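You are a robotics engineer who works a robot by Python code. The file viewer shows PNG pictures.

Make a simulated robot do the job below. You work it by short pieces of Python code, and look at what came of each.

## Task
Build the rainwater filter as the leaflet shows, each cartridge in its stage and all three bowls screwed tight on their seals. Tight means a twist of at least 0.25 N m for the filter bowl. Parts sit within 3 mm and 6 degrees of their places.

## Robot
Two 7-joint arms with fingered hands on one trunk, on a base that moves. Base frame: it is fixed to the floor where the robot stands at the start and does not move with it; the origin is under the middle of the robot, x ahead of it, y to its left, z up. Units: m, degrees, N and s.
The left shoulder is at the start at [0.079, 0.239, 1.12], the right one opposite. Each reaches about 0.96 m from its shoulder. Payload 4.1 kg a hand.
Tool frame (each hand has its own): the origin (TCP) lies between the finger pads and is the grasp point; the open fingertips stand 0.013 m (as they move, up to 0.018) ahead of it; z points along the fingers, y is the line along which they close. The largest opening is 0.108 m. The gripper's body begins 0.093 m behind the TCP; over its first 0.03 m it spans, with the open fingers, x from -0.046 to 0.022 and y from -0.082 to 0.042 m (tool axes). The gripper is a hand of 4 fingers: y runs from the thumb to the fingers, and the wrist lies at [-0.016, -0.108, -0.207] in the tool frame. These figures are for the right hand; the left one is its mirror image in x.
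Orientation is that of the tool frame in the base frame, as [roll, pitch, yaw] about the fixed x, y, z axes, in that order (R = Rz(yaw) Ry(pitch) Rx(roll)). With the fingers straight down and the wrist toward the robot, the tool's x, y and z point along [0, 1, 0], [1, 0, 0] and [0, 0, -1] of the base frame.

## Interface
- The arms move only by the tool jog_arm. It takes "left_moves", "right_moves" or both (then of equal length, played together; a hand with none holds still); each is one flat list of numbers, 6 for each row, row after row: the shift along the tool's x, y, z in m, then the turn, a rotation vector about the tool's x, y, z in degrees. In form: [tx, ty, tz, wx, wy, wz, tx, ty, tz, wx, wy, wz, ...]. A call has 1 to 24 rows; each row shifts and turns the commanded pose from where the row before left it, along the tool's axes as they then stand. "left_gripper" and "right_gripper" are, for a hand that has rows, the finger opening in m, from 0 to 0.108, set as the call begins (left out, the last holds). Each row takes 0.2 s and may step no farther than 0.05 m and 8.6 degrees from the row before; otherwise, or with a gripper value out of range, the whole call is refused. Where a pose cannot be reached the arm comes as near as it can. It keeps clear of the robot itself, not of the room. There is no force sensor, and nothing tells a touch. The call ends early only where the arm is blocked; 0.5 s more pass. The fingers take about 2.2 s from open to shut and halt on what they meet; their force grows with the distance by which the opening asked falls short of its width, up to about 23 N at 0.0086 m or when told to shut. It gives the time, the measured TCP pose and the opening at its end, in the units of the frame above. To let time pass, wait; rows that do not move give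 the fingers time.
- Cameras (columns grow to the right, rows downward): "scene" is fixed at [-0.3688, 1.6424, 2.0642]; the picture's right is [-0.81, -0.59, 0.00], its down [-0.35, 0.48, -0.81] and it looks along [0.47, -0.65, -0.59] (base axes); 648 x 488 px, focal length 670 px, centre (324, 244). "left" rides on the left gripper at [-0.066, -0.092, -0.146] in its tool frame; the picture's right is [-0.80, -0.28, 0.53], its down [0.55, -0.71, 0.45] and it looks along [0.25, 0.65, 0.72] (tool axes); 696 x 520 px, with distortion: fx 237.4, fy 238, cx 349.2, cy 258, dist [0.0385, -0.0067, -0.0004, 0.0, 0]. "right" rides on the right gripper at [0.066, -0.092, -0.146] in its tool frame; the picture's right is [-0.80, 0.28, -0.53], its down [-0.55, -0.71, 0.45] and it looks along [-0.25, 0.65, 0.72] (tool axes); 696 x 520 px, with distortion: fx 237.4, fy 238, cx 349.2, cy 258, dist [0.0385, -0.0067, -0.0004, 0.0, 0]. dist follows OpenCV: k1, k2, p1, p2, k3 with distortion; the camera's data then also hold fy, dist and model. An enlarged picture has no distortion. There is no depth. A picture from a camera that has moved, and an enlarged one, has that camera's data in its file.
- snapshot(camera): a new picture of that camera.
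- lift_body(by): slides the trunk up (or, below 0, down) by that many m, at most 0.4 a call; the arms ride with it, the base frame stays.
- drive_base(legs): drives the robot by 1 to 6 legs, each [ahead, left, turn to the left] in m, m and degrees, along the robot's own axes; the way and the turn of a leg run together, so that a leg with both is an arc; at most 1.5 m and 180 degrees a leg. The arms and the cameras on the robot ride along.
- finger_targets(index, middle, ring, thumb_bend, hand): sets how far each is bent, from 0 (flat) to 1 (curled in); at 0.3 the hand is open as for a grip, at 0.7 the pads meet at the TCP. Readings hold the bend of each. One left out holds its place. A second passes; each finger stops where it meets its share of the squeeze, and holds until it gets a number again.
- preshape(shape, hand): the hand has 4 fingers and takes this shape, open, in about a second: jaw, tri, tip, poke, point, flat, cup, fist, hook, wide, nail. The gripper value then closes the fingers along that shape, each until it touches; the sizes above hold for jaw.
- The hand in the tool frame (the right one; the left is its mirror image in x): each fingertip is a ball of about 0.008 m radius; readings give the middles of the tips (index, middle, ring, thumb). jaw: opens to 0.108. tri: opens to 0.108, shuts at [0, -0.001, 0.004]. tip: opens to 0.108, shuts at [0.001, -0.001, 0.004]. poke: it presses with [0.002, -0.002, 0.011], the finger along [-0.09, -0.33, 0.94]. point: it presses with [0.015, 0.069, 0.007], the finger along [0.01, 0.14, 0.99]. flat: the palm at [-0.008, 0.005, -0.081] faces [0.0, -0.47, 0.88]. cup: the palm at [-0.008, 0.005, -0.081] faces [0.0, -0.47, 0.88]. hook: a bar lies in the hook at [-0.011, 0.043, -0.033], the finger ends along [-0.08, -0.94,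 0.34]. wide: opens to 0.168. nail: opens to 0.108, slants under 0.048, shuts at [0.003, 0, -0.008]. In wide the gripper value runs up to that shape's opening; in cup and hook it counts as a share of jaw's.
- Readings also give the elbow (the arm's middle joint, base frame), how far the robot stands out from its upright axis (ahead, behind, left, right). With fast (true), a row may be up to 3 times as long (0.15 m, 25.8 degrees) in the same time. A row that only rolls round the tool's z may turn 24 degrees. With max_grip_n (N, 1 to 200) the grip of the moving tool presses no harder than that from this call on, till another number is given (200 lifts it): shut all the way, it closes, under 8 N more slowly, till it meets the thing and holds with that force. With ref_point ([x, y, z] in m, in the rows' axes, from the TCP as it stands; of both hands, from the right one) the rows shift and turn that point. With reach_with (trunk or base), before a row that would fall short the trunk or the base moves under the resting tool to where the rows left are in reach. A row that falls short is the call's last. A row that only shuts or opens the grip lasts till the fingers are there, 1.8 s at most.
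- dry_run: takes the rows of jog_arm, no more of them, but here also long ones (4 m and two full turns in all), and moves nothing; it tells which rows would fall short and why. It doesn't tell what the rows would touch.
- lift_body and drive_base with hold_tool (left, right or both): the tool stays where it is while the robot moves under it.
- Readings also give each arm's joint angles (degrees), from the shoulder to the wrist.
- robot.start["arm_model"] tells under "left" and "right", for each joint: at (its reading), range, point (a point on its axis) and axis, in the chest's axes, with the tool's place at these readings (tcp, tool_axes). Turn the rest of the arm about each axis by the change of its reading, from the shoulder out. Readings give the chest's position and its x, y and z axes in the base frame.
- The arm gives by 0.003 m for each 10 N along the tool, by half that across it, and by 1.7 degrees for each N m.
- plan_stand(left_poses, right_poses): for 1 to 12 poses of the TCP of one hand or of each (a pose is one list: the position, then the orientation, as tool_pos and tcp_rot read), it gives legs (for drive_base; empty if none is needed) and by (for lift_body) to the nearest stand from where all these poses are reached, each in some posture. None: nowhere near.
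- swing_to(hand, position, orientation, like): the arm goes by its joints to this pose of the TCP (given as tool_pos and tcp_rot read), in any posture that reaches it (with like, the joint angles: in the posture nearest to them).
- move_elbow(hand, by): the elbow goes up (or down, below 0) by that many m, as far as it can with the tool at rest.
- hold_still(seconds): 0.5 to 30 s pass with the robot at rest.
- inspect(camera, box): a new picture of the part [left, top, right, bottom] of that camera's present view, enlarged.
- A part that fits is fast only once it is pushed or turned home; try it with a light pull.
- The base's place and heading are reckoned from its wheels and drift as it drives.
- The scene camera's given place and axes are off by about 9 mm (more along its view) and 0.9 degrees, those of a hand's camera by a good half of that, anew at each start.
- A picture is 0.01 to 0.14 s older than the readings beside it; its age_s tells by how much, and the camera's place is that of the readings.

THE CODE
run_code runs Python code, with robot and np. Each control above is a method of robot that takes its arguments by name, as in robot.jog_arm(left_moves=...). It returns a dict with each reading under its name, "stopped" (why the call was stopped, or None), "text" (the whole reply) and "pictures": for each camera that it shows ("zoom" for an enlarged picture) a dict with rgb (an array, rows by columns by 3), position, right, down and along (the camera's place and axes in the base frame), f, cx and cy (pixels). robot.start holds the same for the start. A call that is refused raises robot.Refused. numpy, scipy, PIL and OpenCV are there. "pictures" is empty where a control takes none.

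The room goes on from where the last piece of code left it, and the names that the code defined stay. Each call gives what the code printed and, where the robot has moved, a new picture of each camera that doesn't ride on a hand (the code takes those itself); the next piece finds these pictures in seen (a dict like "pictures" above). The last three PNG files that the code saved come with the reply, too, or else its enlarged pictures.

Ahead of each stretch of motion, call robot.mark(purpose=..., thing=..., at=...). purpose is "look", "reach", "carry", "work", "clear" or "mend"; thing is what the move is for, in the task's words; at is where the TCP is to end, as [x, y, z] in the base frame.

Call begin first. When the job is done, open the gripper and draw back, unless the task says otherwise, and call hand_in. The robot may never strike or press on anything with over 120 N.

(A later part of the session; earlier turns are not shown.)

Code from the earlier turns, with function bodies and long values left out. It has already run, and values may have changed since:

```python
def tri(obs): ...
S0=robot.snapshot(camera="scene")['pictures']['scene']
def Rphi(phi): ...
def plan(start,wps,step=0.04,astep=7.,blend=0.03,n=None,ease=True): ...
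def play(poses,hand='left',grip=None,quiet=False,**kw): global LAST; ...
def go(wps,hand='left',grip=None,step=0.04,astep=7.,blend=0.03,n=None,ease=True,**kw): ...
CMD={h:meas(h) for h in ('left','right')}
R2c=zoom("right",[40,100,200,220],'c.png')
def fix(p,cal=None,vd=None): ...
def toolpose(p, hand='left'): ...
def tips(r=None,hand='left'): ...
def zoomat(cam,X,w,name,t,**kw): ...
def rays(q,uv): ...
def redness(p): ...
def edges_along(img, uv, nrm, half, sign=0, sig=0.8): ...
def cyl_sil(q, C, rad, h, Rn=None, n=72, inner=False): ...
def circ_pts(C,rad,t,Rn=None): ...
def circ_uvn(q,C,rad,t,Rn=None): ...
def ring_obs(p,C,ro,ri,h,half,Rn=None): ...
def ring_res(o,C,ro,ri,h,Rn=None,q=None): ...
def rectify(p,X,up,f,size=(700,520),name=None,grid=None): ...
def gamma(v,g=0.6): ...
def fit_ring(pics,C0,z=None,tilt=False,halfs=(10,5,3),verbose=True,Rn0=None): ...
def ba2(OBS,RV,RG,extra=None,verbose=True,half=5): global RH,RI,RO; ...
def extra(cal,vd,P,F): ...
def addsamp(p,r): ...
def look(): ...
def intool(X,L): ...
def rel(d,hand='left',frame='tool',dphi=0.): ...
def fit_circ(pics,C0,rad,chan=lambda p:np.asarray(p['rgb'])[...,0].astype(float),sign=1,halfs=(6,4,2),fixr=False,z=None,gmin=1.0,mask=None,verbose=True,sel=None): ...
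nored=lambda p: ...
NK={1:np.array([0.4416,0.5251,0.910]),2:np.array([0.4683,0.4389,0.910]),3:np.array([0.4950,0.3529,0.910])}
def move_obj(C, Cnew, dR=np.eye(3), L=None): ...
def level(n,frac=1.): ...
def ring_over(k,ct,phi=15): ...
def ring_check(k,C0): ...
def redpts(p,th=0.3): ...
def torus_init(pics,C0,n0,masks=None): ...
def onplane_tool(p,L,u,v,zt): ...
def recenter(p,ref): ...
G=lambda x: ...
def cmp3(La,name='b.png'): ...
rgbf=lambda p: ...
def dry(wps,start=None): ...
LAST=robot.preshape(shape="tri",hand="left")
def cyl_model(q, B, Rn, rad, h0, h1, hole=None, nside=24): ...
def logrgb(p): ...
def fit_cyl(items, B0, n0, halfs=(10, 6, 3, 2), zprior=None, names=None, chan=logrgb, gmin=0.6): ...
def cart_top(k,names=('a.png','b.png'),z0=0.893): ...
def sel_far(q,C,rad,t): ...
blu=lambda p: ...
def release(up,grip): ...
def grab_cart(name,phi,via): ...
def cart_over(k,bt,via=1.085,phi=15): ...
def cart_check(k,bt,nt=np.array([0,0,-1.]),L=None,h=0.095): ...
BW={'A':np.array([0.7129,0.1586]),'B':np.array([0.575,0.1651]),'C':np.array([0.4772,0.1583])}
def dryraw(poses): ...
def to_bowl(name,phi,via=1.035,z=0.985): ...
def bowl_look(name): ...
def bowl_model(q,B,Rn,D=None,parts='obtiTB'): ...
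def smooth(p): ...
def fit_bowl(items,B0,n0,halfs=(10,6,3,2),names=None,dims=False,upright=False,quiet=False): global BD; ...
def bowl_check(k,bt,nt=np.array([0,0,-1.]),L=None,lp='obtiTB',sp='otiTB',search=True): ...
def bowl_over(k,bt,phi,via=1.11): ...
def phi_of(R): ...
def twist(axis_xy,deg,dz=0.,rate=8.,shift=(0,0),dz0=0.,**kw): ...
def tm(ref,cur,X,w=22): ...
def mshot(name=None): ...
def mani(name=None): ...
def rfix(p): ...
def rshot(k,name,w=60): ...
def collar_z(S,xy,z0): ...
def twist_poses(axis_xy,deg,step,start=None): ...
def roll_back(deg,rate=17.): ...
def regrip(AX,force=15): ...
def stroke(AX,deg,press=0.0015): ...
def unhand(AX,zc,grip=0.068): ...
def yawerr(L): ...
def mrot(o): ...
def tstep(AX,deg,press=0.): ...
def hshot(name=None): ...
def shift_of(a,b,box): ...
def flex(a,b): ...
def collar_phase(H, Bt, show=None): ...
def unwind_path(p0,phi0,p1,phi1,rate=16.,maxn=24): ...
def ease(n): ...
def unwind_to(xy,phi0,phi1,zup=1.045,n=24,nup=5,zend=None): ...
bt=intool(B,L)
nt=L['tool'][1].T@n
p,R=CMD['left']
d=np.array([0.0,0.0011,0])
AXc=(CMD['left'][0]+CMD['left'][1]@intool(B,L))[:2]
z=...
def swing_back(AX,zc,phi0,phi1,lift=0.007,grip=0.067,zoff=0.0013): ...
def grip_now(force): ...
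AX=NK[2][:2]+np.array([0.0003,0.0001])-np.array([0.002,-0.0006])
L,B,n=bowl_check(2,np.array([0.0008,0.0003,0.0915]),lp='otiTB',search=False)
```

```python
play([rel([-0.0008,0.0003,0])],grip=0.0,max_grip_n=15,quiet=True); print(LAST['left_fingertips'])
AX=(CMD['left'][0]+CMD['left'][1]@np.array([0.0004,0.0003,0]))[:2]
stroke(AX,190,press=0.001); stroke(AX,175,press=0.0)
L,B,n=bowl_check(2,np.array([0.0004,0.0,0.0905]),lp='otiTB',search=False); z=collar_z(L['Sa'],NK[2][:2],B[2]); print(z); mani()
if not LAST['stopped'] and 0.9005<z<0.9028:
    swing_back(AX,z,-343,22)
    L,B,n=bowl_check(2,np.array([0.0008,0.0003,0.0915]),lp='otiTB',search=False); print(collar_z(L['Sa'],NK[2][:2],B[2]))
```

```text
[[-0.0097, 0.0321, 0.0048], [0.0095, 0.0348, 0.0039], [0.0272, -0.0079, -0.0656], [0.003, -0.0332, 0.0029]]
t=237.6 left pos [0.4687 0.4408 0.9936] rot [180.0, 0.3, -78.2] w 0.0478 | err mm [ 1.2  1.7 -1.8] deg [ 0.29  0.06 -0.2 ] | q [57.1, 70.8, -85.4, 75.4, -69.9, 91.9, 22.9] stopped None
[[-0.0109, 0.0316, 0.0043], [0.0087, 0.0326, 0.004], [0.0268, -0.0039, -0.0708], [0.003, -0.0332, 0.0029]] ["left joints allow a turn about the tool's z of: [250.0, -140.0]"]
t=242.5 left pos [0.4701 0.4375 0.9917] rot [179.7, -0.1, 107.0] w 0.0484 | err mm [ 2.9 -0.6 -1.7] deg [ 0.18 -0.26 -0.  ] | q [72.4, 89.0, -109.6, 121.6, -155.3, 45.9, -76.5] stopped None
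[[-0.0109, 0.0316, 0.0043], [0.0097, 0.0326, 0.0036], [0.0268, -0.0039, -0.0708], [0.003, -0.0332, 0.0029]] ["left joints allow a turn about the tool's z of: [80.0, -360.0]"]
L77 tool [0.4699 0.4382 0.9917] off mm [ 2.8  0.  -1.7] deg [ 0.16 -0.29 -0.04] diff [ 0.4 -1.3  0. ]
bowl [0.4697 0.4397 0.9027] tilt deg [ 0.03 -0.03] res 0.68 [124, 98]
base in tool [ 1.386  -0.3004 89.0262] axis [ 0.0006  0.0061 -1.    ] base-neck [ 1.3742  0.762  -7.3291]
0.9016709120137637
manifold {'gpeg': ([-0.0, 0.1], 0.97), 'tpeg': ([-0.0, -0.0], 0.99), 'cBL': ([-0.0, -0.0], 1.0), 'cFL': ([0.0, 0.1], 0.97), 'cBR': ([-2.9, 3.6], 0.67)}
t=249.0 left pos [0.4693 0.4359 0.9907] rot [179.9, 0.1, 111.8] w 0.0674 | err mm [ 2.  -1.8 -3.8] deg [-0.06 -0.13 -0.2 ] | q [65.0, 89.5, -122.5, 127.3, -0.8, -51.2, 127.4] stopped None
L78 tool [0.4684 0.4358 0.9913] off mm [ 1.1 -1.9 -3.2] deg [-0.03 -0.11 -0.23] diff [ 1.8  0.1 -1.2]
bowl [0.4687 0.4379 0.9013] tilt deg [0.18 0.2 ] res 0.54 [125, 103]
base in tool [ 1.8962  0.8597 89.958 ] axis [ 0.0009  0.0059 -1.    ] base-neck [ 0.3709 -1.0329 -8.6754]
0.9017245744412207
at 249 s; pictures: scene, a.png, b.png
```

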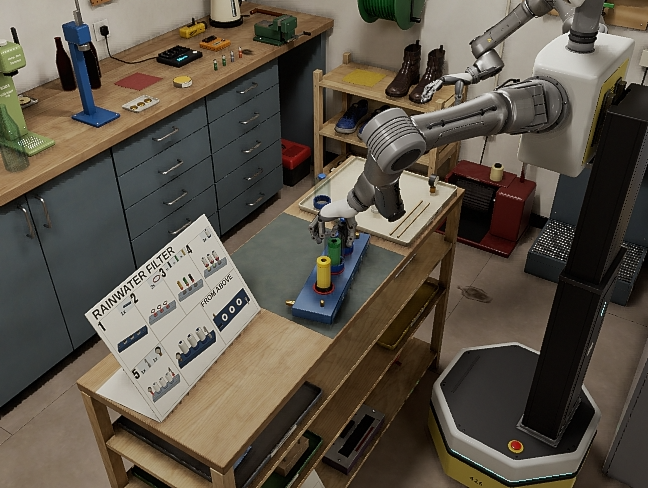

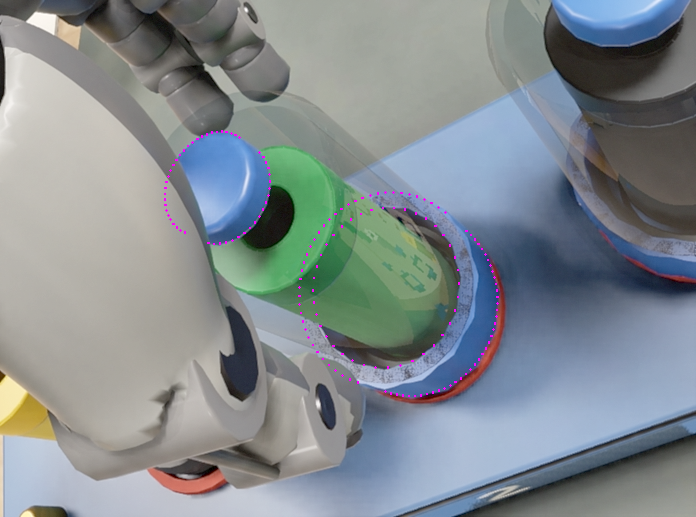

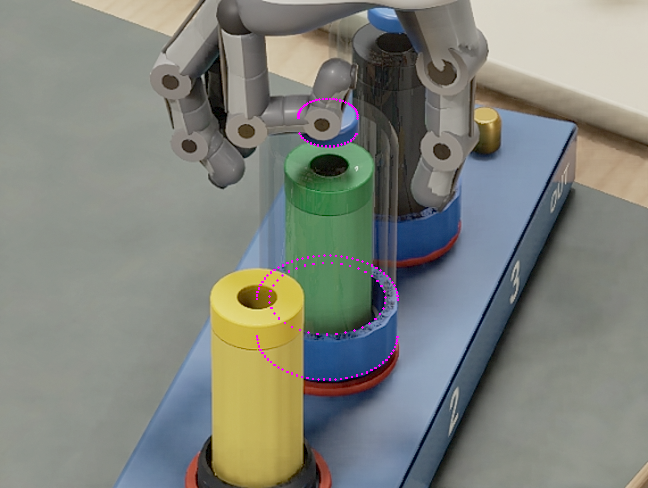

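```python
play([rel([0.0007,0.0003,-0.0012])],grip=0.0,max_grip_n=18,quiet=True); print(LAST['left_fingertips'])
AX=(CMD['left'][0]+CMD['left'][1]@np.array([0.0008,0.0003,0]))[:2]
stroke(AX,190,press=0.001); stroke(AX,158,press=0.0)
def tighten(AX,maxdeg=60):
    L=look(); base=yawerr(L); print('base',base); tot=0; mani()
    if base>0.35: print('already loaded'); return L,base,tot
    while tot<maxdeg:
        L,o,ft=tstep(AX,4.5); tot+=4.5; y=yawerr(L)
        if np.linalg.norm(o['gpeg'][0])>0.002 or LAST['stopped']: break
        if y-base>0.33:
            need=(1.1-(y-base))/0.25
            if need>0.8: L,o,ft=tstep(AX,need); tot+=need; y=yawerr(L)
            break
        base=0.6*base+0.4*min(y,base+0.1)
    print('turned',tot,'lag',y-base,'Nm',(y-base)/1.7); return L,y,tot
L,y1,tot=tighten(AX)
L,B,n=bowl_check(2,np.array([0.0008,0.0,0.0905]),L=L,lp='otiTB',search=False); print(collar_z(L['Sa'],NK[2][:2],B[2])); Ra=rshot(2,'c.png')
```

```text
[[-0.0093, 0.0342, 0.004], [0.01, 0.0346, 0.0043], [0.0275, -0.0075, -0.0599], [0.0034, -0.0353, 0.0023]]
t=255.0 left pos [0.4695 0.4408 0.9901] rot [-179.9, -0.1, -78.4] w 0.0471 | err mm [ 2.   0.6 -2.5] deg [-0.08 -0.12 -0.4 ] | q [54.9, 70.4, -81.8, 75.0, -71.6, 93.1, 22.9] stopped None
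[[-0.0097, 0.0312, 0.0036], [0.0091, 0.0333, 0.0038], [0.0267, -0.0053, -0.0703], [0.0028, -0.0328, 0.0034]] ["left joints allow a turn about the tool's z of: [250.0, -140.0]"]
t=259.5 left pos [0.4689 0.4377 0.9881] rot [180.0, -0.4, 123.7] w 0.0472 | err mm [ 1.4 -0.8 -2.7] deg [ 0.33  0.22 -0.3 ] | q [66.7, 84.9, -101.9, 121.1, -150.0, 60.0, -66.5] stopped None
[[-0.0106, 0.0316, 0.0041], [0.0088, 0.0334, 0.0038], [0.0267, -0.0053, -0.0703], [0.0035, -0.032, 0.0032]] ["left joints allow a turn about the tool's z of: [90.0, -300.0]"]
L79 tool [0.4693 0.4376 0.9886] off mm [ 1.8 -1.  -2.2] deg [ 0.38  0.17 -0.31] diff [-0.9  0.3 -1.1]
base -0.30545163327391583
manifold {'gpeg': ([-0.0, 0.0], 0.98), 'tpeg': ([-0.0, -0.0], 0.99), 'cBL': ([-0.0, -0.0], 1.0), 'cFL': ([0.0, 0.1], 0.98), 'cBR': ([11.0, 3.8], 0.68)}
L80 tool [0.4687 0.4377 0.9885] off mm [ 1.2 -0.8 -2.2] deg [ 0.11 -0.04 -0.01] diff [ 0.   0.  -0.8]
manifold {'gpeg': ([-0.0, 0.0], 0.98), 'tpeg': ([-0.0, -0.0], 0.99), 'cBL': ([-0.0, -0.0], 1.0), 'cFL': ([0.0, 0.1], 0.98), 'cBR': ([12.7, 5.1], 0.67)}
   phi 29.5 yawerr -0.01 tips x [-10.6   8.8   3.5] y [ 31.6  33.4 -32. ] mrot -0.0 None
L81 tool [0.4688 0.4378 0.9886] off mm [ 1.4 -0.7 -2.1] deg [ 0.3   0.05 -0.09] diff [-0.4 -0.1 -0.9]
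manifold {'gpeg': ([-0.0, 0.0], 0.98), 'tpeg': ([-0.0, -0.0], 0.99), 'cBL': ([-0.0, -0.0], 1.0), 'cFL': ([0.0, 0.1], 0.98), 'cBR': ([14.4, 6.3], 0.64)}
   phi 25.0 yawerr -0.09 tips x [-10.6   8.8   3.5] y [ 31.6  33.4 -32. ] mrot -0.0 None
L82 tool [0.4682 0.4372 0.9888] off mm [ 0.9 -1.3 -1.9] deg [-0.09 -0.11 -0.21] diff [-0.9 -0.2  0.2]
manifold {'gpeg': ([-0.0, 0.0], 0.97), 'tpeg': ([-0.0, -0.0], 0.99), 'cBL': ([-0.0, -0.0], 1.0), 'cFL': ([0.0, 0.1], 0.98), 'cBR': ([-13.2, 5.5], 0.63)}
   phi 20.5 yawerr -0.21 tips x [-10.6   8.8   3.5] y [ 31.6  33.4 -32. ] mrot 0.0 None
L83 tool [0.4681 0.4372 0.9885] off mm [ 0.9 -1.3 -2.1] deg [-0.07  0.01 -0.11] diff [-1.1 -0.3  0.8]
manifold {'gpeg': ([-0.0, 0.0], 0.97), 'tpeg': ([-0.0, -0.0], 0.99), 'cBL': ([-0.0, -0.0], 1.0), 'cFL': ([0.0, 0.1], 0.97), 'cBR': ([-5.2, 7.0], 0.68)}
   phi 16.0 yawerr -0.11 tips x [-10.6  10.1   3.5] y [ 31.6  33.8 -32. ] mrot 0.0 None
L84 tool [0.4681 0.4367 0.9885] off mm [ 0.9 -1.8 -2. ] deg [0.13 0.15 0.11] diff [-1.3  0.5  0.6]
manifold {'gpeg': ([-0.0, 0.0], 0.96), 'tpeg': ([-0.0, -0.0], 0.99), 'cBL': ([-0.0, -0.0], 1.0), 'cFL': ([0.0, 0.1], 0.97), 'cBR': ([-5.8, 8.1], 0.69)}
   phi 11.5 yawerr 0.11 tips x [-10.6  10.1   3.5] y [ 31.6  33.8 -32. ] mrot 0.0 None
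L85 tool [0.4677 0.4365 0.989 ] off mm [ 0.6 -2.  -1.5] deg [0.15 0.13 0.58] diff [-0.8  0.9 -0.3]
manifold {'gpeg': ([-0.0, 0.1], 0.97), 'tpeg': ([-0.0, -0.0], 0.99), 'cBL': ([-0.0, -0.0], 1.0), 'cFL': ([0.0, 0.1], 0.96), 'cBR': ([-7.2, 10.2], 0.67)}
   phi 7.0 yawerr 0.58 tips x [-8.4 10.1  3.5] y [ 32.4  33.4 -32. ] mrot 0.0 None
L86 tool [0.4678 0.4364 0.9883] off mm [ 0.7 -2.1 -2.2] deg [0.18 0.25 0.9 ] diff [-1.   0.5  1. ]
manifold {'gpeg': ([-0.0, 0.1], 0.97), 'tpeg': ([-0.0, -0.0], 0.99), 'cBL': ([-0.0, -0.0], 1.0), 'cFL': ([0.0, 0.1], 0.96), 'cBR': ([-3.5, -6.6], 0.64)}
   phi 5.5 yawerr 0.9 tips x [-8.4 10.1  3.5] y [ 32.4  33.4 -32. ] mrot 0.0 None
turned 28.517201951755602 lag 1.0406698835730068 Nm 0.6121587550429453
bowl [0.4683 0.4389 0.8979] tilt deg [ 0.18 -0.07] res 0.52 [126, 106]
base in tool [ 2.0123  1.1362 90.3934] axis [ 0.002 -0.001 -1.   ] base-neck [ -0.019   -0.0444 -12.0953]
0.8981046753407446
at 264 s; pictures: scene, a.png, b.png, c.png
```

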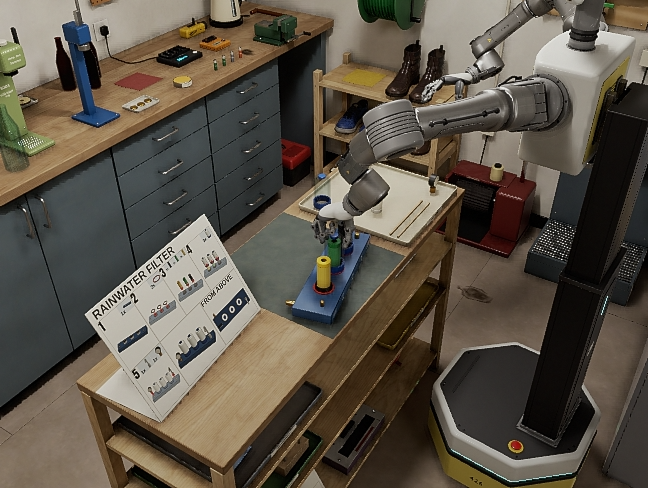

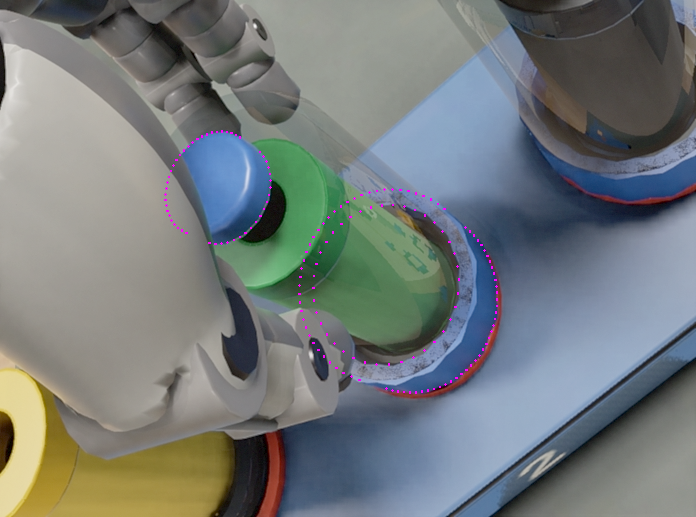

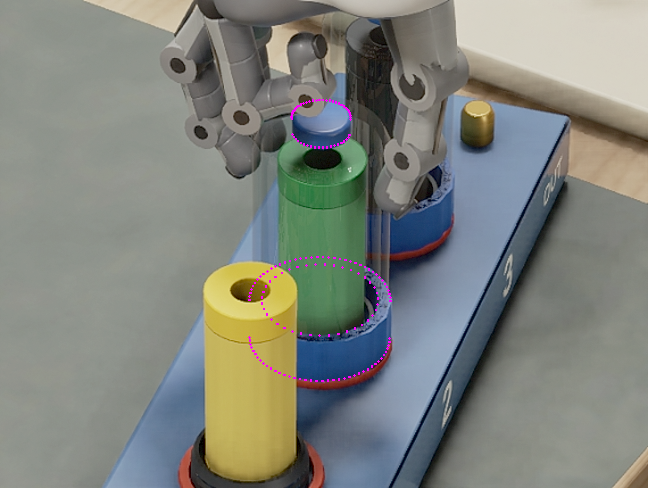

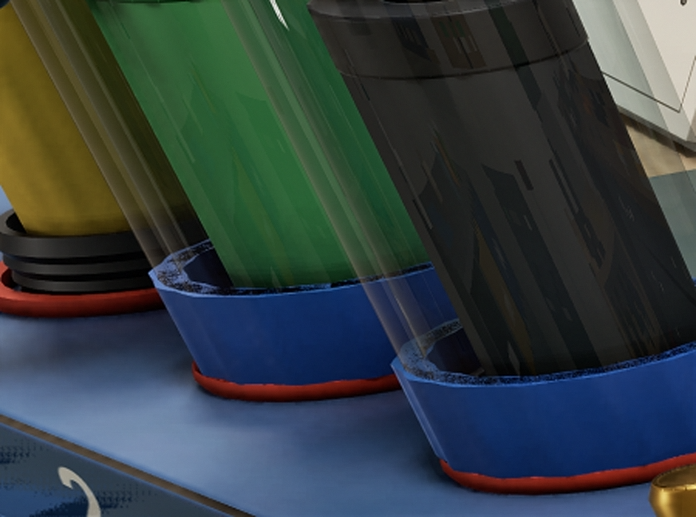

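```python
print('leaflet top',tri([(fix(S0),205.5,214.5),(fix(R2c),407,122)]),'foot',tri([(fix(S0),262,307),(fix(R2c),300,497)]))
robot.mark(purpose="clear",thing="second filter bowl",at=[0.468,0.439,1.04])
p,R=CMD['left']; play([(p+[0,0,0.0005],R),(p+[0,0,0.001],R),(p+[0,0,0.001],R)],grip=0.07)
L=look(); print('spring back',y1-yawerr(L),'Nm',(y1-yawerr(L))/1.7)
Rg=Rphi(22); tg=np.r_[BW['A'],0.957]-Rg@np.array([0.001,0.0008,0])-np.array([0.001,-0.0005,-0.0025])
ph=phi_of(CMD['left'][1])-360
ps=unwind_to(tg[:2],ph,22,zend=1.02); t=dryraw(ps); print(ph,t)
if t.startswith('every') and y1-yawerr(L)>0.7:
    robot.mark(purpose="reach",thing="third filter bowl",at=[0.7129,0.1586,0.957])
    play(ps,fast=True)
    go([(tg,Rg)],step=0.025)
    L=look(); La=zoomat('left',np.r_[BW['A'],0.91],220,'a.png',L['tag']); Sa=zoomat('scene',np.r_[BW['A'],0.91],95,'b.png','s')
    o3=fit_bowl([(La,'obtiTB'),(Sa,'oti')],np.r_[BW['A'],0.8644],[0,0,1.],halfs=(8,5,3,2),names=['a.png','b.png']); print(intool(o3[0]+o3[1]*0.09,L)*1000,intool(np.r_[BW['A'],0.9544],L)*1000)
```

```text
leaflet top (array([0.6941, 0.6845, 1.123 ]), [2.2, 2.2]) foot (array([0.5483, 0.6574, 0.8653]), [0.7, 0.7])
t=266.4 left pos [0.468  0.4374 0.9888] rot [-179.8, -0.2, 95.4] w 0.0702 | err mm [ 0.9 -1.1 -2.7] deg [ 0.18  0.22 -0.08] | q [68.3, 90.6, -106.5, 118.8, -155.7, 35.3, -88.2] stopped None
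L87 tool [0.4689 0.4372 0.9889] off mm [ 1.8 -1.4 -2.6] deg [ 0.14  0.18 -0.09] diff [-1.9  0.5 -0.2]
spring back 0.9924464715552517 Nm 0.5837920420913245
-354.51720195175557 left hand would fall short: row 22, 23, 24 (row 22: joint 5, 7 at its end (1 is at the shoulder); short by 0.017 m and 13.0 degrees; another posture of the arm reaches the last pose; with reach_with the robot looks for a place from which the rows are in reach)
at 266 s; pictures: scene
```

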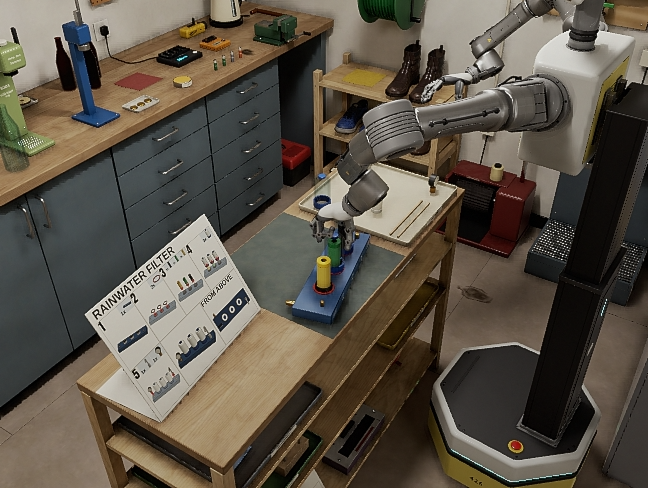

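```python
p,R=CMD['left']
def seq(phg,ph0,nrot=9):
    a=[(np.r_[p[:2],1.045],Rphi(ph+15))]+[(np.r_[p[:2]+(tg[:2]-p[:2])*x,1.04],Rphi(ph+15+(phg-ph-15)*x)) for x in np.arange(1,nrot+1)/nrot]
    a+=[(tg,Rphi(phg)),(np.r_[tg[:2],1.10],Rphi(phg))]+[(np.r_[tg[:2]+(NK[1][:2]-tg[:2])*x,1.12],Rphi(phg+(ph0-phg)*x)) for x in (0.33,0.66,1)]+[(np.r_[NK[1][:2],1.0],Rphi(ph0))]
    return a
for phg in (0,-20,-40,-70):
    a=seq(phg,22); print(phg,dryraw(a))
```

```text
0 left hand would fall short: row 10, 11, 12, 13, 14 (row 10: joint 5, 7 at its end (1 is at the shoulder); short by 0.015 m and 14.0 degrees; another posture of the arm reaches the last pose; with reach_with the robot looks for a place from which the rows are in reach)
-20 every row is in reach
-40 every row is in reach
-70 every row is in reach
at 266 s; pictures: scene
```

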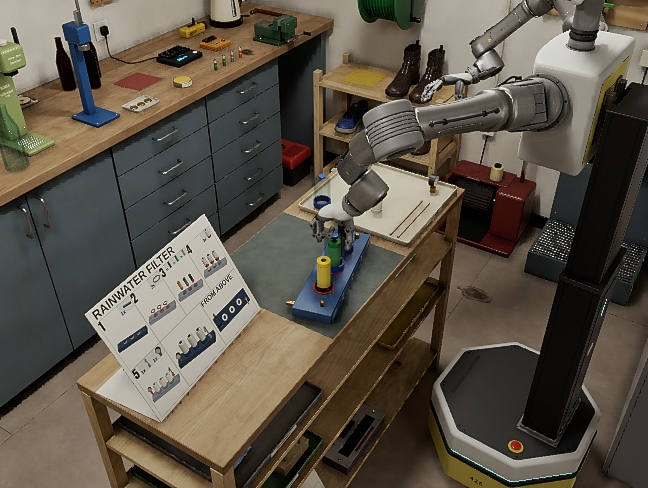

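```python
Rg=Rphi(-50); tg=np.r_[BW['A'],0.957]-Rg@np.array([0.001,0.0008,0])-np.array([0.001,-0.0005,-0.0025])
ps=unwind_to(tg[:2],ph,-50,zend=1.02); t=dryraw(ps); print(ph,t)
if t.startswith('every'):
    robot.mark(purpose="reach",thing="third filter bowl",at=[0.7129,0.1586,0.957])
    play(ps,fast=True)
    go([(tg,Rg)],step=0.025)
    L=look(); La=zoomat('left',np.r_[BW['A'],0.91],220,'a.png',L['tag']); Sa=zoomat('scene',np.r_[BW['A'],0.91],95,'b.png','s')
    o3=fit_bowl([(La,'obtiTB'),(Sa,'oti')],np.r_[BW['A'],0.8644],[0,0,1.],halfs=(8,5,3,2),names=['a.png','b.png']); print(intool(o3[0]+o3[1]*0.09,L)*1000,intool(np.r_[BW['A'],0.9544],L)*1000)
    p,R=CMD['left']; t2=np.r_[NK[1][:2],1.09]
    cp=plan(CMD['left'],[(np.r_[p[:2],1.125],R),(np.r_[t2[:2],1.125],Rphi(22)),(t2,Rphi(22))],blend=[0.03,0.015]); print(len(cp),dryraw(cp[-24:]))
    print(dryraw(cp[1::2]+[(np.r_[NK[1][:2],1.0],Rphi(22-36.5*i)) for i in range(0,11)]))
```

```text
-354.51720195175557 every row is in reach
t=271.8 left pos [0.712  0.1541 1.016 ] rot [179.9, 0.0, 39.8] w 0.0702 | err mm [ 1.4 -5.  -4. ] deg [-0.08 -0.06 -0.2 ] | q [66.4, 49.2, -83.9, 68.8, -72.1, 32.3, 149.3] stopped None
t=273.4 left pos [0.7122 0.1548 0.9569] rot [179.9, 0.0, 39.6] w 0.0702 | err mm [ 1.6 -4.3 -2.6] deg [-0.08 -0.06 -0.4 ] | q [60.9, 44.8, -82.6, 62.4, -70.4, 29.8, 142.3] stopped None
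L88 tool [0.7117 0.1553 0.9569] off mm [ 1.1 -3.8 -2.6] deg [-0.1  -0.1  -0.45] diff [ 1.  -1.  -0.1]
bowl [0.7136 0.1581 0.8641] tilt deg [0.34 0.13] res 0.52 [167, 120]
[ 3.7755 -0.7724  2.8281] [ 3.0328 -1.8055  2.5438]
18 every row is in reach
every row is in reach
at 273 s; pictures: scene, a.png, b.png
```

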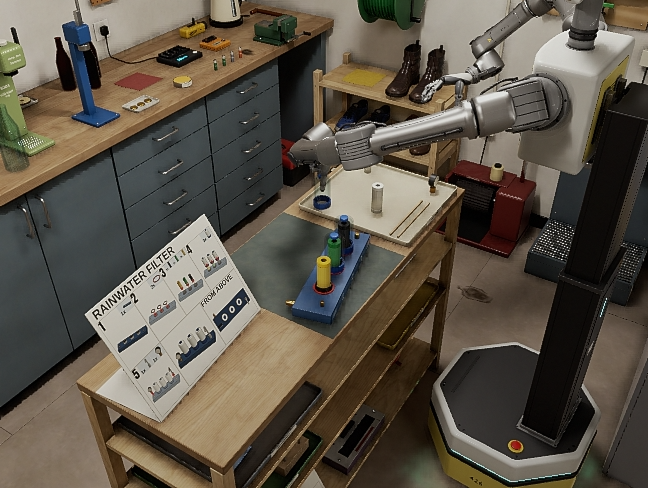

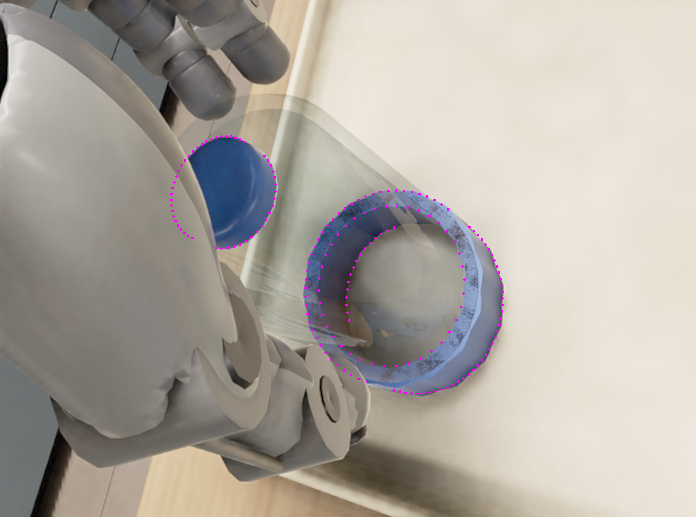

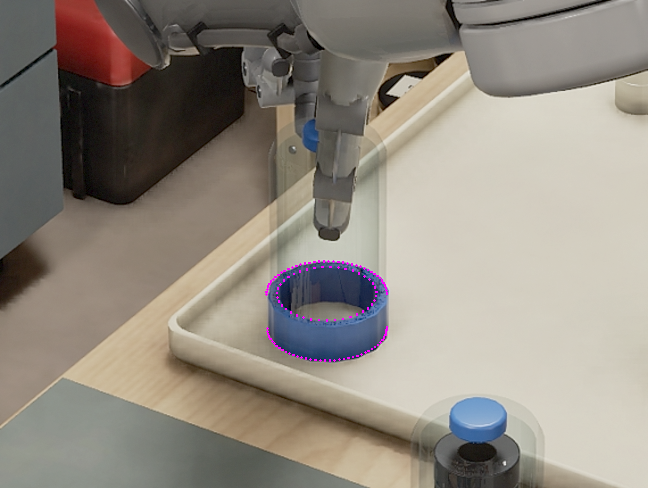

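```python
play([rel([0.002,-0.0016,0.0005])],grip=0.0,max_grip_n=15); print(LAST['left_fingertips'])
L=look(); bt=np.array([0.0,0.0,L['tool'][0][2]-0.8644])
robot.mark(purpose="carry",thing="third filter bowl",at=[0.4416,0.5251,1.0])
L,B,n=bowl_over(1,bt,22,via=1.127)
```

```text
t=274.1 left pos [0.7126 0.1597 0.9557] rot [179.9, 0.0, 39.6] w 0.0578 | err mm [ 1.5 -1.9 -3.3] deg [-0.08 -0.06 -0.4 ] | q [60.6, 44.8, -82.3, 62.0, -70.0, 29.9, 141.4] stopped None
[[-0.0091, 0.0353, 0.0034], [0.0094, 0.0361, 0.0039], [0.0262, -0.0074, -0.0599], [0.0041, -0.0371, 0.0033]]
L89 tool [0.7137 0.1589 0.9557] off mm [ 2.6 -2.7 -3.3] deg [-0.05 -0.1  -0.35] diff [-2.3  1.7  0.1]
t=280.0 left pos [0.4434 0.5232 1.0878] rot [179.6, 0.0, 111.6] w 0.048 | err mm [ 2.3 -1.9 -3. ] deg [ 0.15 -0.37 -0.4 ] | q [79.7, 111.0, -128.1, 131.1, 12.0, -37.7, 105.6] stopped None
[[-0.01, 0.0311, 0.0046], [0.0095, 0.0316, 0.0043], [0.0268, -0.0056, -0.0716], [0.0028, -0.034, 0.0032]]
L90 tool [0.4426 0.5234 1.0885] off mm [ 1.5 -1.7 -2.2] deg [ 0.11 -0.32 -0.41] diff [ 1.5 -0.4 -1.4]
bowl [0.4414 0.5241 0.9968] tilt deg [0.49 0.09] res 0.84 [159, 158]
base in tool [ 1.1383 -1.4235 91.7506] axis [-0.0019  0.0143 -0.9999] base-neck [-0.183  -1.0108 86.7619]
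at 280 s; pictures: scene, a.png, b.png
```

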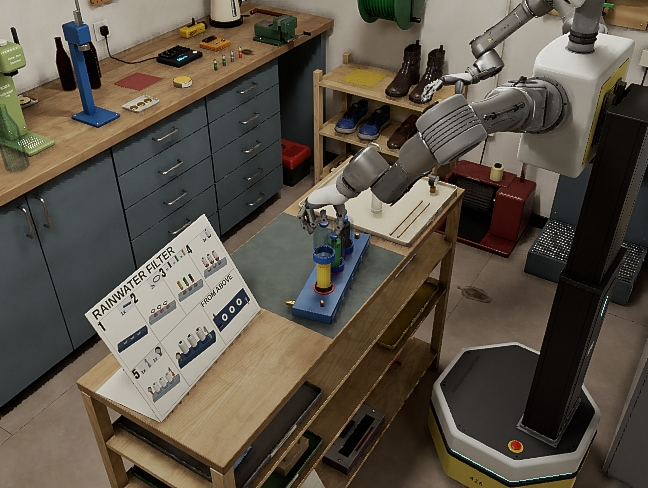

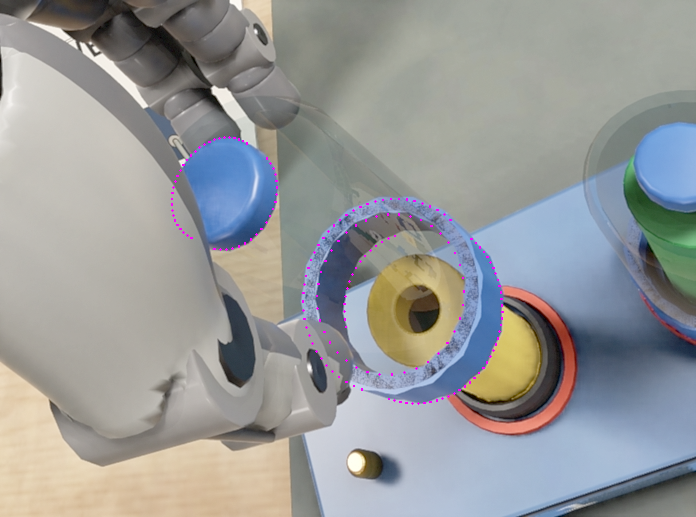

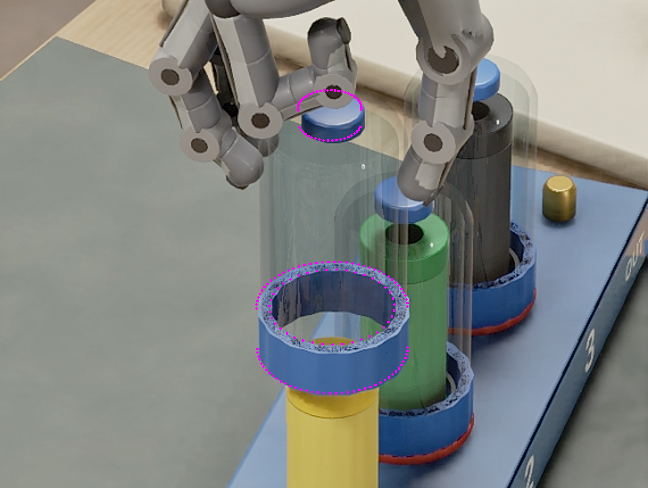

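```python
bt=intool(B,L); nt=L['tool'][1].T@n
w1=move_obj(B,np.r_[NK[1][:2],0.993],level(n),L); w2=(w1[0]+[0,0,-0.078],w1[1])
go([w1,w2],step=0.014,blend=0.003); print(LAST['left_fingertips'])
L,B,n=bowl_check(1,bt,nt,lp='otiTB')
```

```text
t=282.3 left pos [0.443  0.5241 1.006 ] rot [179.7, 0.0, 111.6] w 0.048 | err mm [ 2.5 -1.9 -3. ] deg [ 0.02  0.21 -0.4 ] | q [60.7, 100.8, -120.0, 121.5, -6.3, -36.1, 125.5] stopped None
[[-0.0088, 0.0314, 0.004], [0.0095, 0.0316, 0.0043], [0.0268, -0.0056, -0.0716], [0.0028, -0.034, 0.0032]]
L91 tool [0.4429 0.5243 1.0061] off mm [ 2.4 -1.7 -2.9] deg [ 0.02  0.23 -0.42] diff [ 0.1 -0.3 -0.3]
bowl [0.4409 0.5243 0.9141] tilt deg [0.89 0.63] res 0.68 [116, 123]
base in tool [ 0.8099 -2.2813 92.0336] axis [ 0.0046  0.0234 -0.9997] base-neck [-0.6639 -0.7622  4.0862]
at 282 s; pictures: scene, a.png, b.png
```

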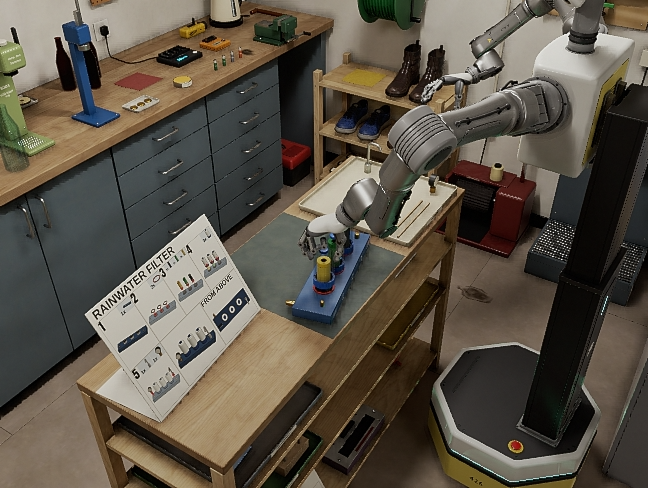

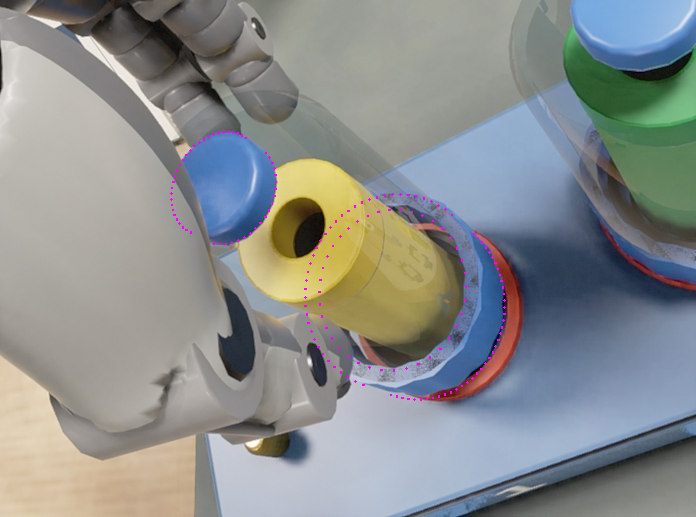

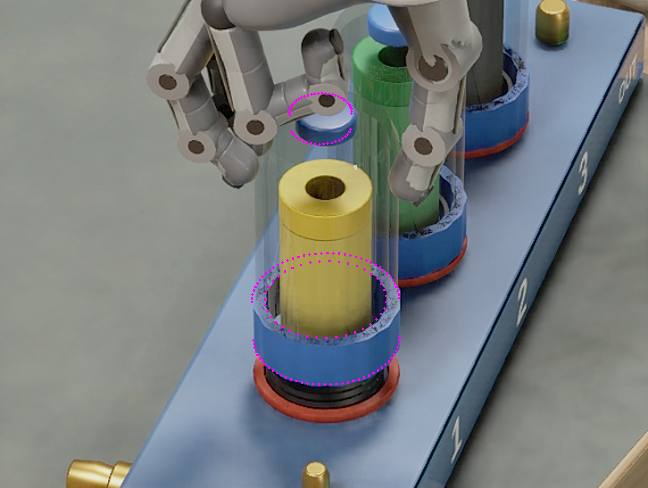

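```python
p,R=CMD['left']; d=np.array([0.0002,0.0004,0])
go([(p+d+[0,0,-0.001],R),(p+d+[0,0,-0.0078],R)],step=0.003,blend=0.001); print(LAST['left_fingertips'])
L,B,n=bowl_check(1,bt,nt,lp='otiTB',search=False); print(collar_z(L['Sa'],NK[1][:2],B[2]))
AXc=(CMD['left'][0]+CMD['left'][1]@np.r_[intool(np.r_[NK[1][:2]+[0.0002,0],0.998],L)])[:2]; print(AXc-NK[1][:2])
print(dryraw(twist_poses(AXc,365,365/22)))
```

```text
t=283.8 left pos [0.4428 0.5246 1.0006] rot [179.7, 0.0, 111.6] w 0.0485 | err mm [ 2.1 -1.8 -0.6] deg [ 0.02  0.21 -0.4 ] | q [60.0, 100.1, -119.8, 120.6, -6.9, -36.0, 126.4] stopped None
[[-0.0088, 0.0314, 0.004], [0.0086, 0.0305, 0.0043], [0.0268, -0.0056, -0.0716], [0.0028, -0.034, 0.0032]]
L92 tool [0.4435 0.524  1.0007] off mm [ 2.8 -2.4 -0.5] deg [ 0.01  0.22 -0.47] diff [-1.4  1.2 -0.3]
bowl [0.442  0.5243 0.9097] tilt deg [0.44 0.33] res 0.61 [123, 135]
base in tool [ 0.8274 -1.6746 91.0545] axis [ 0.0026  0.0142 -0.9999] base-neck [ 0.4385 -0.7825 -0.332 ]
0.9100680359434664
[-0.0026  0.0024]
every row is in reach
at 284 s; pictures: scene, a.png, b.png
```

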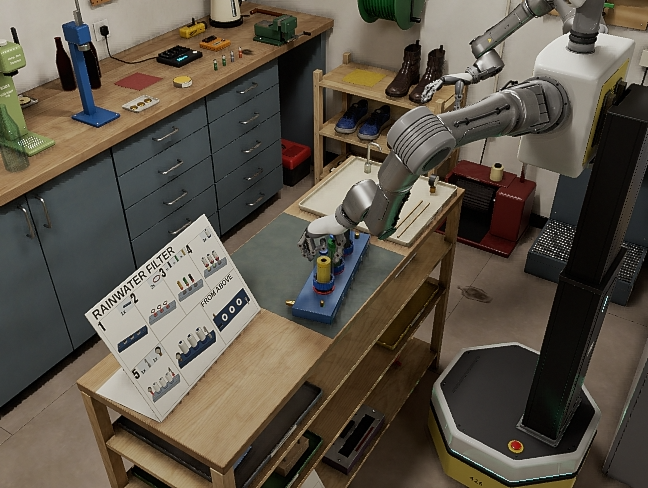

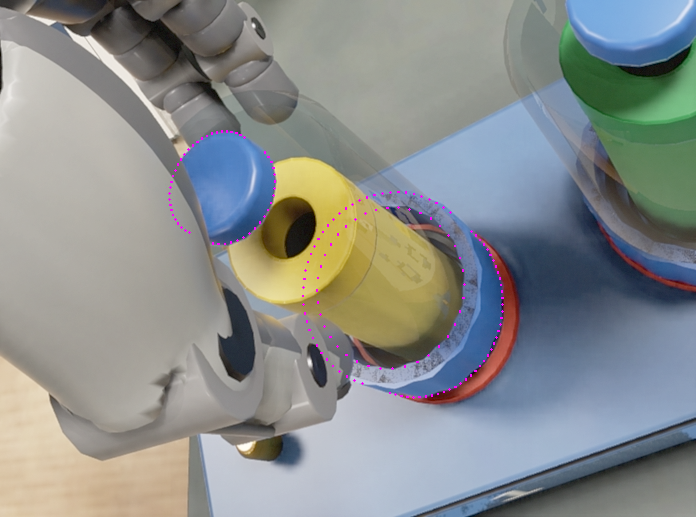

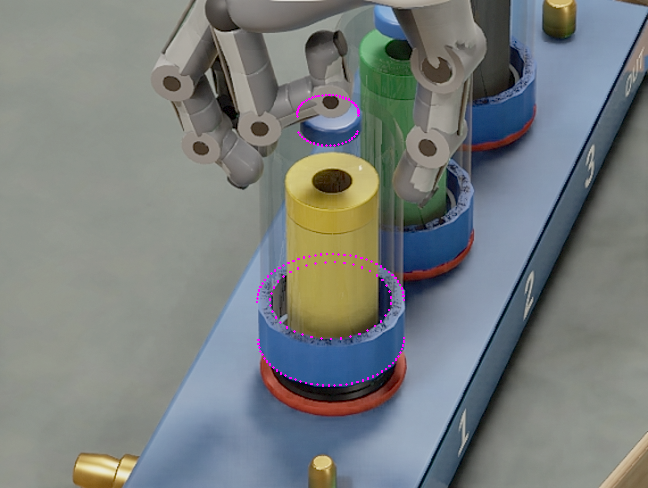

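```python
robot.mark(purpose="work",thing="third filter bowl, screw on",at=[0.4416,0.5251,0.99])
AXc=(CMD['left'][0]+CMD['left'][1]@np.array([0.0011,-0.0005,0]))[:2]
stroke(AXc,190,press=0.0003)
L,B,n=bowl_check(1,intool(B,L),nt,lp='otiTB',search=False); z=collar_z(L['Sa'],NK[1][:2],B[2]); print(z)
if z<0.9088 and not LAST['stopped']:
    stroke(AXc,175,press=0.0)
    L,B,n=bowl_check(1,intool(B,L),nt,lp='otiTB',search=False); z=collar_z(L['Sa'],NK[1][:2],B[2]); print(z)
    if not LAST['stopped'] and 0.9045<z<0.907:
        AX=NK[1][:2]+np.array([0.0002,-0.0002])-np.array([0.002,-0.0015])
        swing_back(AX,z,-343,22,zoff=0.0022)
        L,B,n=bowl_check(1,np.array([0.0008,0.0003,0.0915]),lp='otiTB',search=False); print(collar_z(L['Sa'],NK[1][:2],B[2]))
mani();
```

```text
t=289.9 left pos [0.441  0.5257 0.9971] rot [179.5, -0.3, -78.1] w 0.0487 | err mm [ 1.9 -2.5 -1.7] deg [-0.39 -0.07 -0.1 ] | q [36.7, 73.2, -53.9, 70.0, -84.9, 105.4, 13.7] stopped None
[[-0.0089, 0.0291, 0.0044], [0.0086, 0.0305, 0.0043], [0.0268, -0.0056, -0.0716], [0.004, -0.0348, 0.0033]] ["left joints allow a turn about the tool's z of: [190.0, -150.0]"]
L93 tool [0.4415 0.5259 0.9978] off mm [ 2.4 -2.3 -1. ] deg [-0.4  -0.02 -0.1 ] diff [-1.  -0.3 -1.3]
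bowl [0.4424 0.5244 0.9073] tilt deg [-0.18  0.07] res 0.54 [122, 145]
base in tool [ 1.1687 -1.4729 90.5039] axis [ 0.0032  0.0124 -0.9999] base-neck [ 0.8152 -0.7146 -2.7458]
0.9078541731148452
t=294.8 left pos [0.4429 0.524  0.9958] rot [179.4, -0.1, 106.7] w 0.0483 | err mm [ 2.3 -2.3 -1.1] deg [ 0.22 -0.05 -0.3 ] | q [39.4, 100.0, -76.9, 114.3, -147.7, 32.1, -95.3] stopped None
[[-0.0103, 0.0302, 0.0044], [0.0086, 0.0305, 0.0043], [0.0268, -0.0056, -0.0716], [0.004, -0.0348, 0.0033]] ["left joints allow a turn about the tool's z of: [10.0, -330.0]"]
L94 tool [0.4435 0.5241 0.9955] off mm [ 2.9 -2.2 -1.3] deg [ 0.24 -0.05 -0.3 ] diff [-1.3 -0.2  0.6]
bowl [0.4421 0.5245 0.9058] tilt deg [0.29 0.24] res 0.56 [123, 136]
base in tool [ 0.6115 -2.2524 89.6686] axis [ 0.0046  0.0165 -0.9999] base-neck [ 0.4605 -0.6235 -4.1675]
0.906032530360049
t=302.7 left pos [0.4423 0.5227 0.9972] rot [-179.8, 0.0, 111.5] w 0.0671 | err mm [ 2.5 -2.8 -2.5] deg [-0.07  0.19 -0.5 ] | q [61.8, 99.5, -122.3, 120.2, -7.6, -35.8, 127.6] stopped None
L95 tool [0.442  0.5235 0.9975] off mm [ 2.2 -2.  -2.2] deg [-0.06  0.17 -0.44] diff [ 0.6 -1.6 -0.6]
bowl [0.4419 0.5249 0.906 ] tilt deg [0.56 0.15] res 0.69 [130, 137]
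base in tool [ 1.2753  0.7534 91.4729] axis [-0.0011  0.0069 -1.    ] base-neck [ 0.3388 -0.2289 -3.985 ]
0.906014980754863
manifold {'gpeg': ([-0.0, 0.1], 0.98), 'tpeg': ([-0.0, -0.0], 0.99), 'cBL': ([-0.1, 0.1], 0.92), 'cFL': ([0.0, 0.1], 0.91), 'cBR': ([-24.7, -1.0], 0.71)}
at 303 s; pictures: scene, a.png, b.png
```

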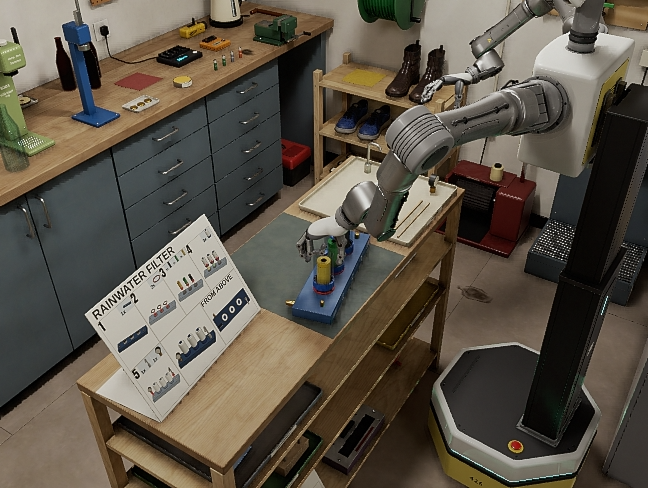

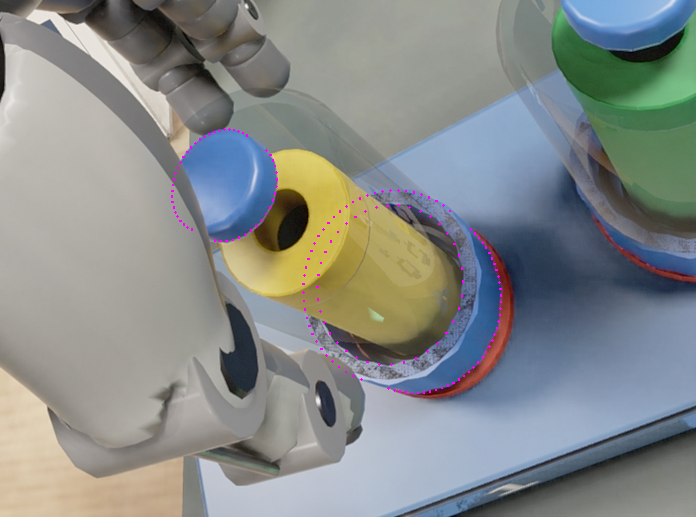

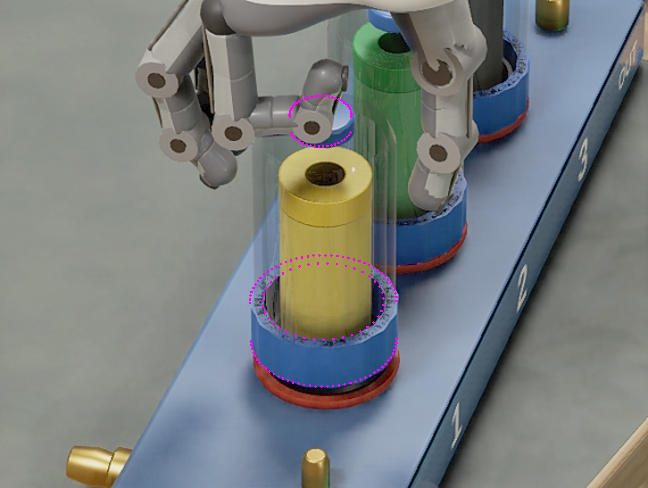

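```python
play([rel([0.0003,0.0002,0])],grip=0.0,max_grip_n=15,quiet=True); print(LAST['left_fingertips'])
AX=(CMD['left'][0]+CMD['left'][1]@np.array([0.0009,0.0004,0]))[:2]
stroke(AX,190,press=0.001); stroke(AX,175,press=0.0)
L,B,n=bowl_check(1,np.array([0.0008,0.0,0.0905]),lp='otiTB',search=False); z=collar_z(L['Sa'],NK[1][:2],B[2]); print(z); mani()
b=twist_poses(AX,-390,32.5); f=twist_poses(AX,390,32.5,start=b[-1]); t=dryraw(b+f); print(t)
if not LAST['stopped'] and 0.9005<z<0.9030 and t.startswith('every'):
    swing_back(AX,z,-343,47,zoff=0.0022)
    L,B,n=bowl_check(1,np.array([0.0008,0.0003,0.0915]),lp='otiTB',search=False); print(collar_z(L['Sa'],NK[1][:2],B[2]))
```

```text
[[-0.0093, 0.0327, 0.0034], [0.0107, 0.0342, 0.0038], [0.0268, -0.0071, -0.0648], [0.0031, -0.0324, 0.0028]]
t=310.0 left pos [0.4425 0.5262 0.9927] rot [179.7, -0.1, -78.3] w 0.0489 | err mm [ 2.4 -1.6 -3.9] deg [-0.16  0.27 -0.3 ] | q [37.0, 73.1, -54.8, 70.1, -84.9, 104.8, 13.8] stopped None
[[-0.0093, 0.0327, 0.0034], [0.0092, 0.0335, 0.0032], [0.0272, -0.0047, -0.0712], [0.0031, -0.0324, 0.0028]] ["left joints allow a turn about the tool's z of: [190.0, -150.0]"]
t=314.9 left pos [0.4421 0.5243 0.9929] rot [179.9, -0.2, 106.8] w 0.0487 | err mm [ 2.3 -1.6 -1.8] deg [ 0.22 -0.04 -0.2 ] | q [38.3, 99.9, -75.7, 114.2, -146.6, 32.3, -96.4] stopped None
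[[-0.0093, 0.0327, 0.0034], [0.0092, 0.0335, 0.0032], [0.0272, -0.0047, -0.0712], [0.0031, -0.0324, 0.0028]] ["left joints allow a turn about the tool's z of: [10.0, -330.0]"]
L96 tool [0.4426 0.5241 0.9924] off mm [ 2.8 -1.9 -2.3] deg [ 0.29  0.02 -0.22] diff [-1.1  0.5  1. ]
bowl [0.442  0.5251 0.9023] tilt deg [0.41 0.14] res 0.77 [123, 132]
base in tool [ 0.7589 -0.3873 90.0884] axis [ 0.0052  0.0088 -0.9999] base-neck [ 0.4181  0.024  -7.6826]
0.9020174414478617
manifold {'gpeg': ([-0.0, 0.1], 0.97), 'tpeg': ([-0.0, -0.0], 0.99), 'cBL': ([-0.1, 0.1], 0.96), 'cFL': ([0.0, 0.1], 0.89), 'cBR': ([-26.2, 11.0], 0.71)}
every row is in reach
t=321.9 left pos [0.442  0.5249 0.9929] rot [-179.8, 0.1, 136.9] w 0.0676 | err mm [ 1.7 -1.2 -2.8] deg [-0.21  0.06 -0.1 ] | q [40.7, 95.3, -94.6, 126.5, 13.2, -59.5, 130.7] stopped None
L97 tool [0.4425 0.5245 0.9927] off mm [ 2.2 -1.6 -3. ] deg [-0.25  0.   -0.07] diff [-1.   0.7  0.4]
bowl [0.4426 0.5254 0.9016] tilt deg [0.43 0.13] res 0.76 [137, 134]
base in tool [ 0.8275  1.0253 91.0685] axis [-0.0069  0.0035 -1.    ] base-neck [ 0.991   0.3487 -8.3743]
0.9019257056838089
at 322 s; pictures: scene, a.png, b.png
```

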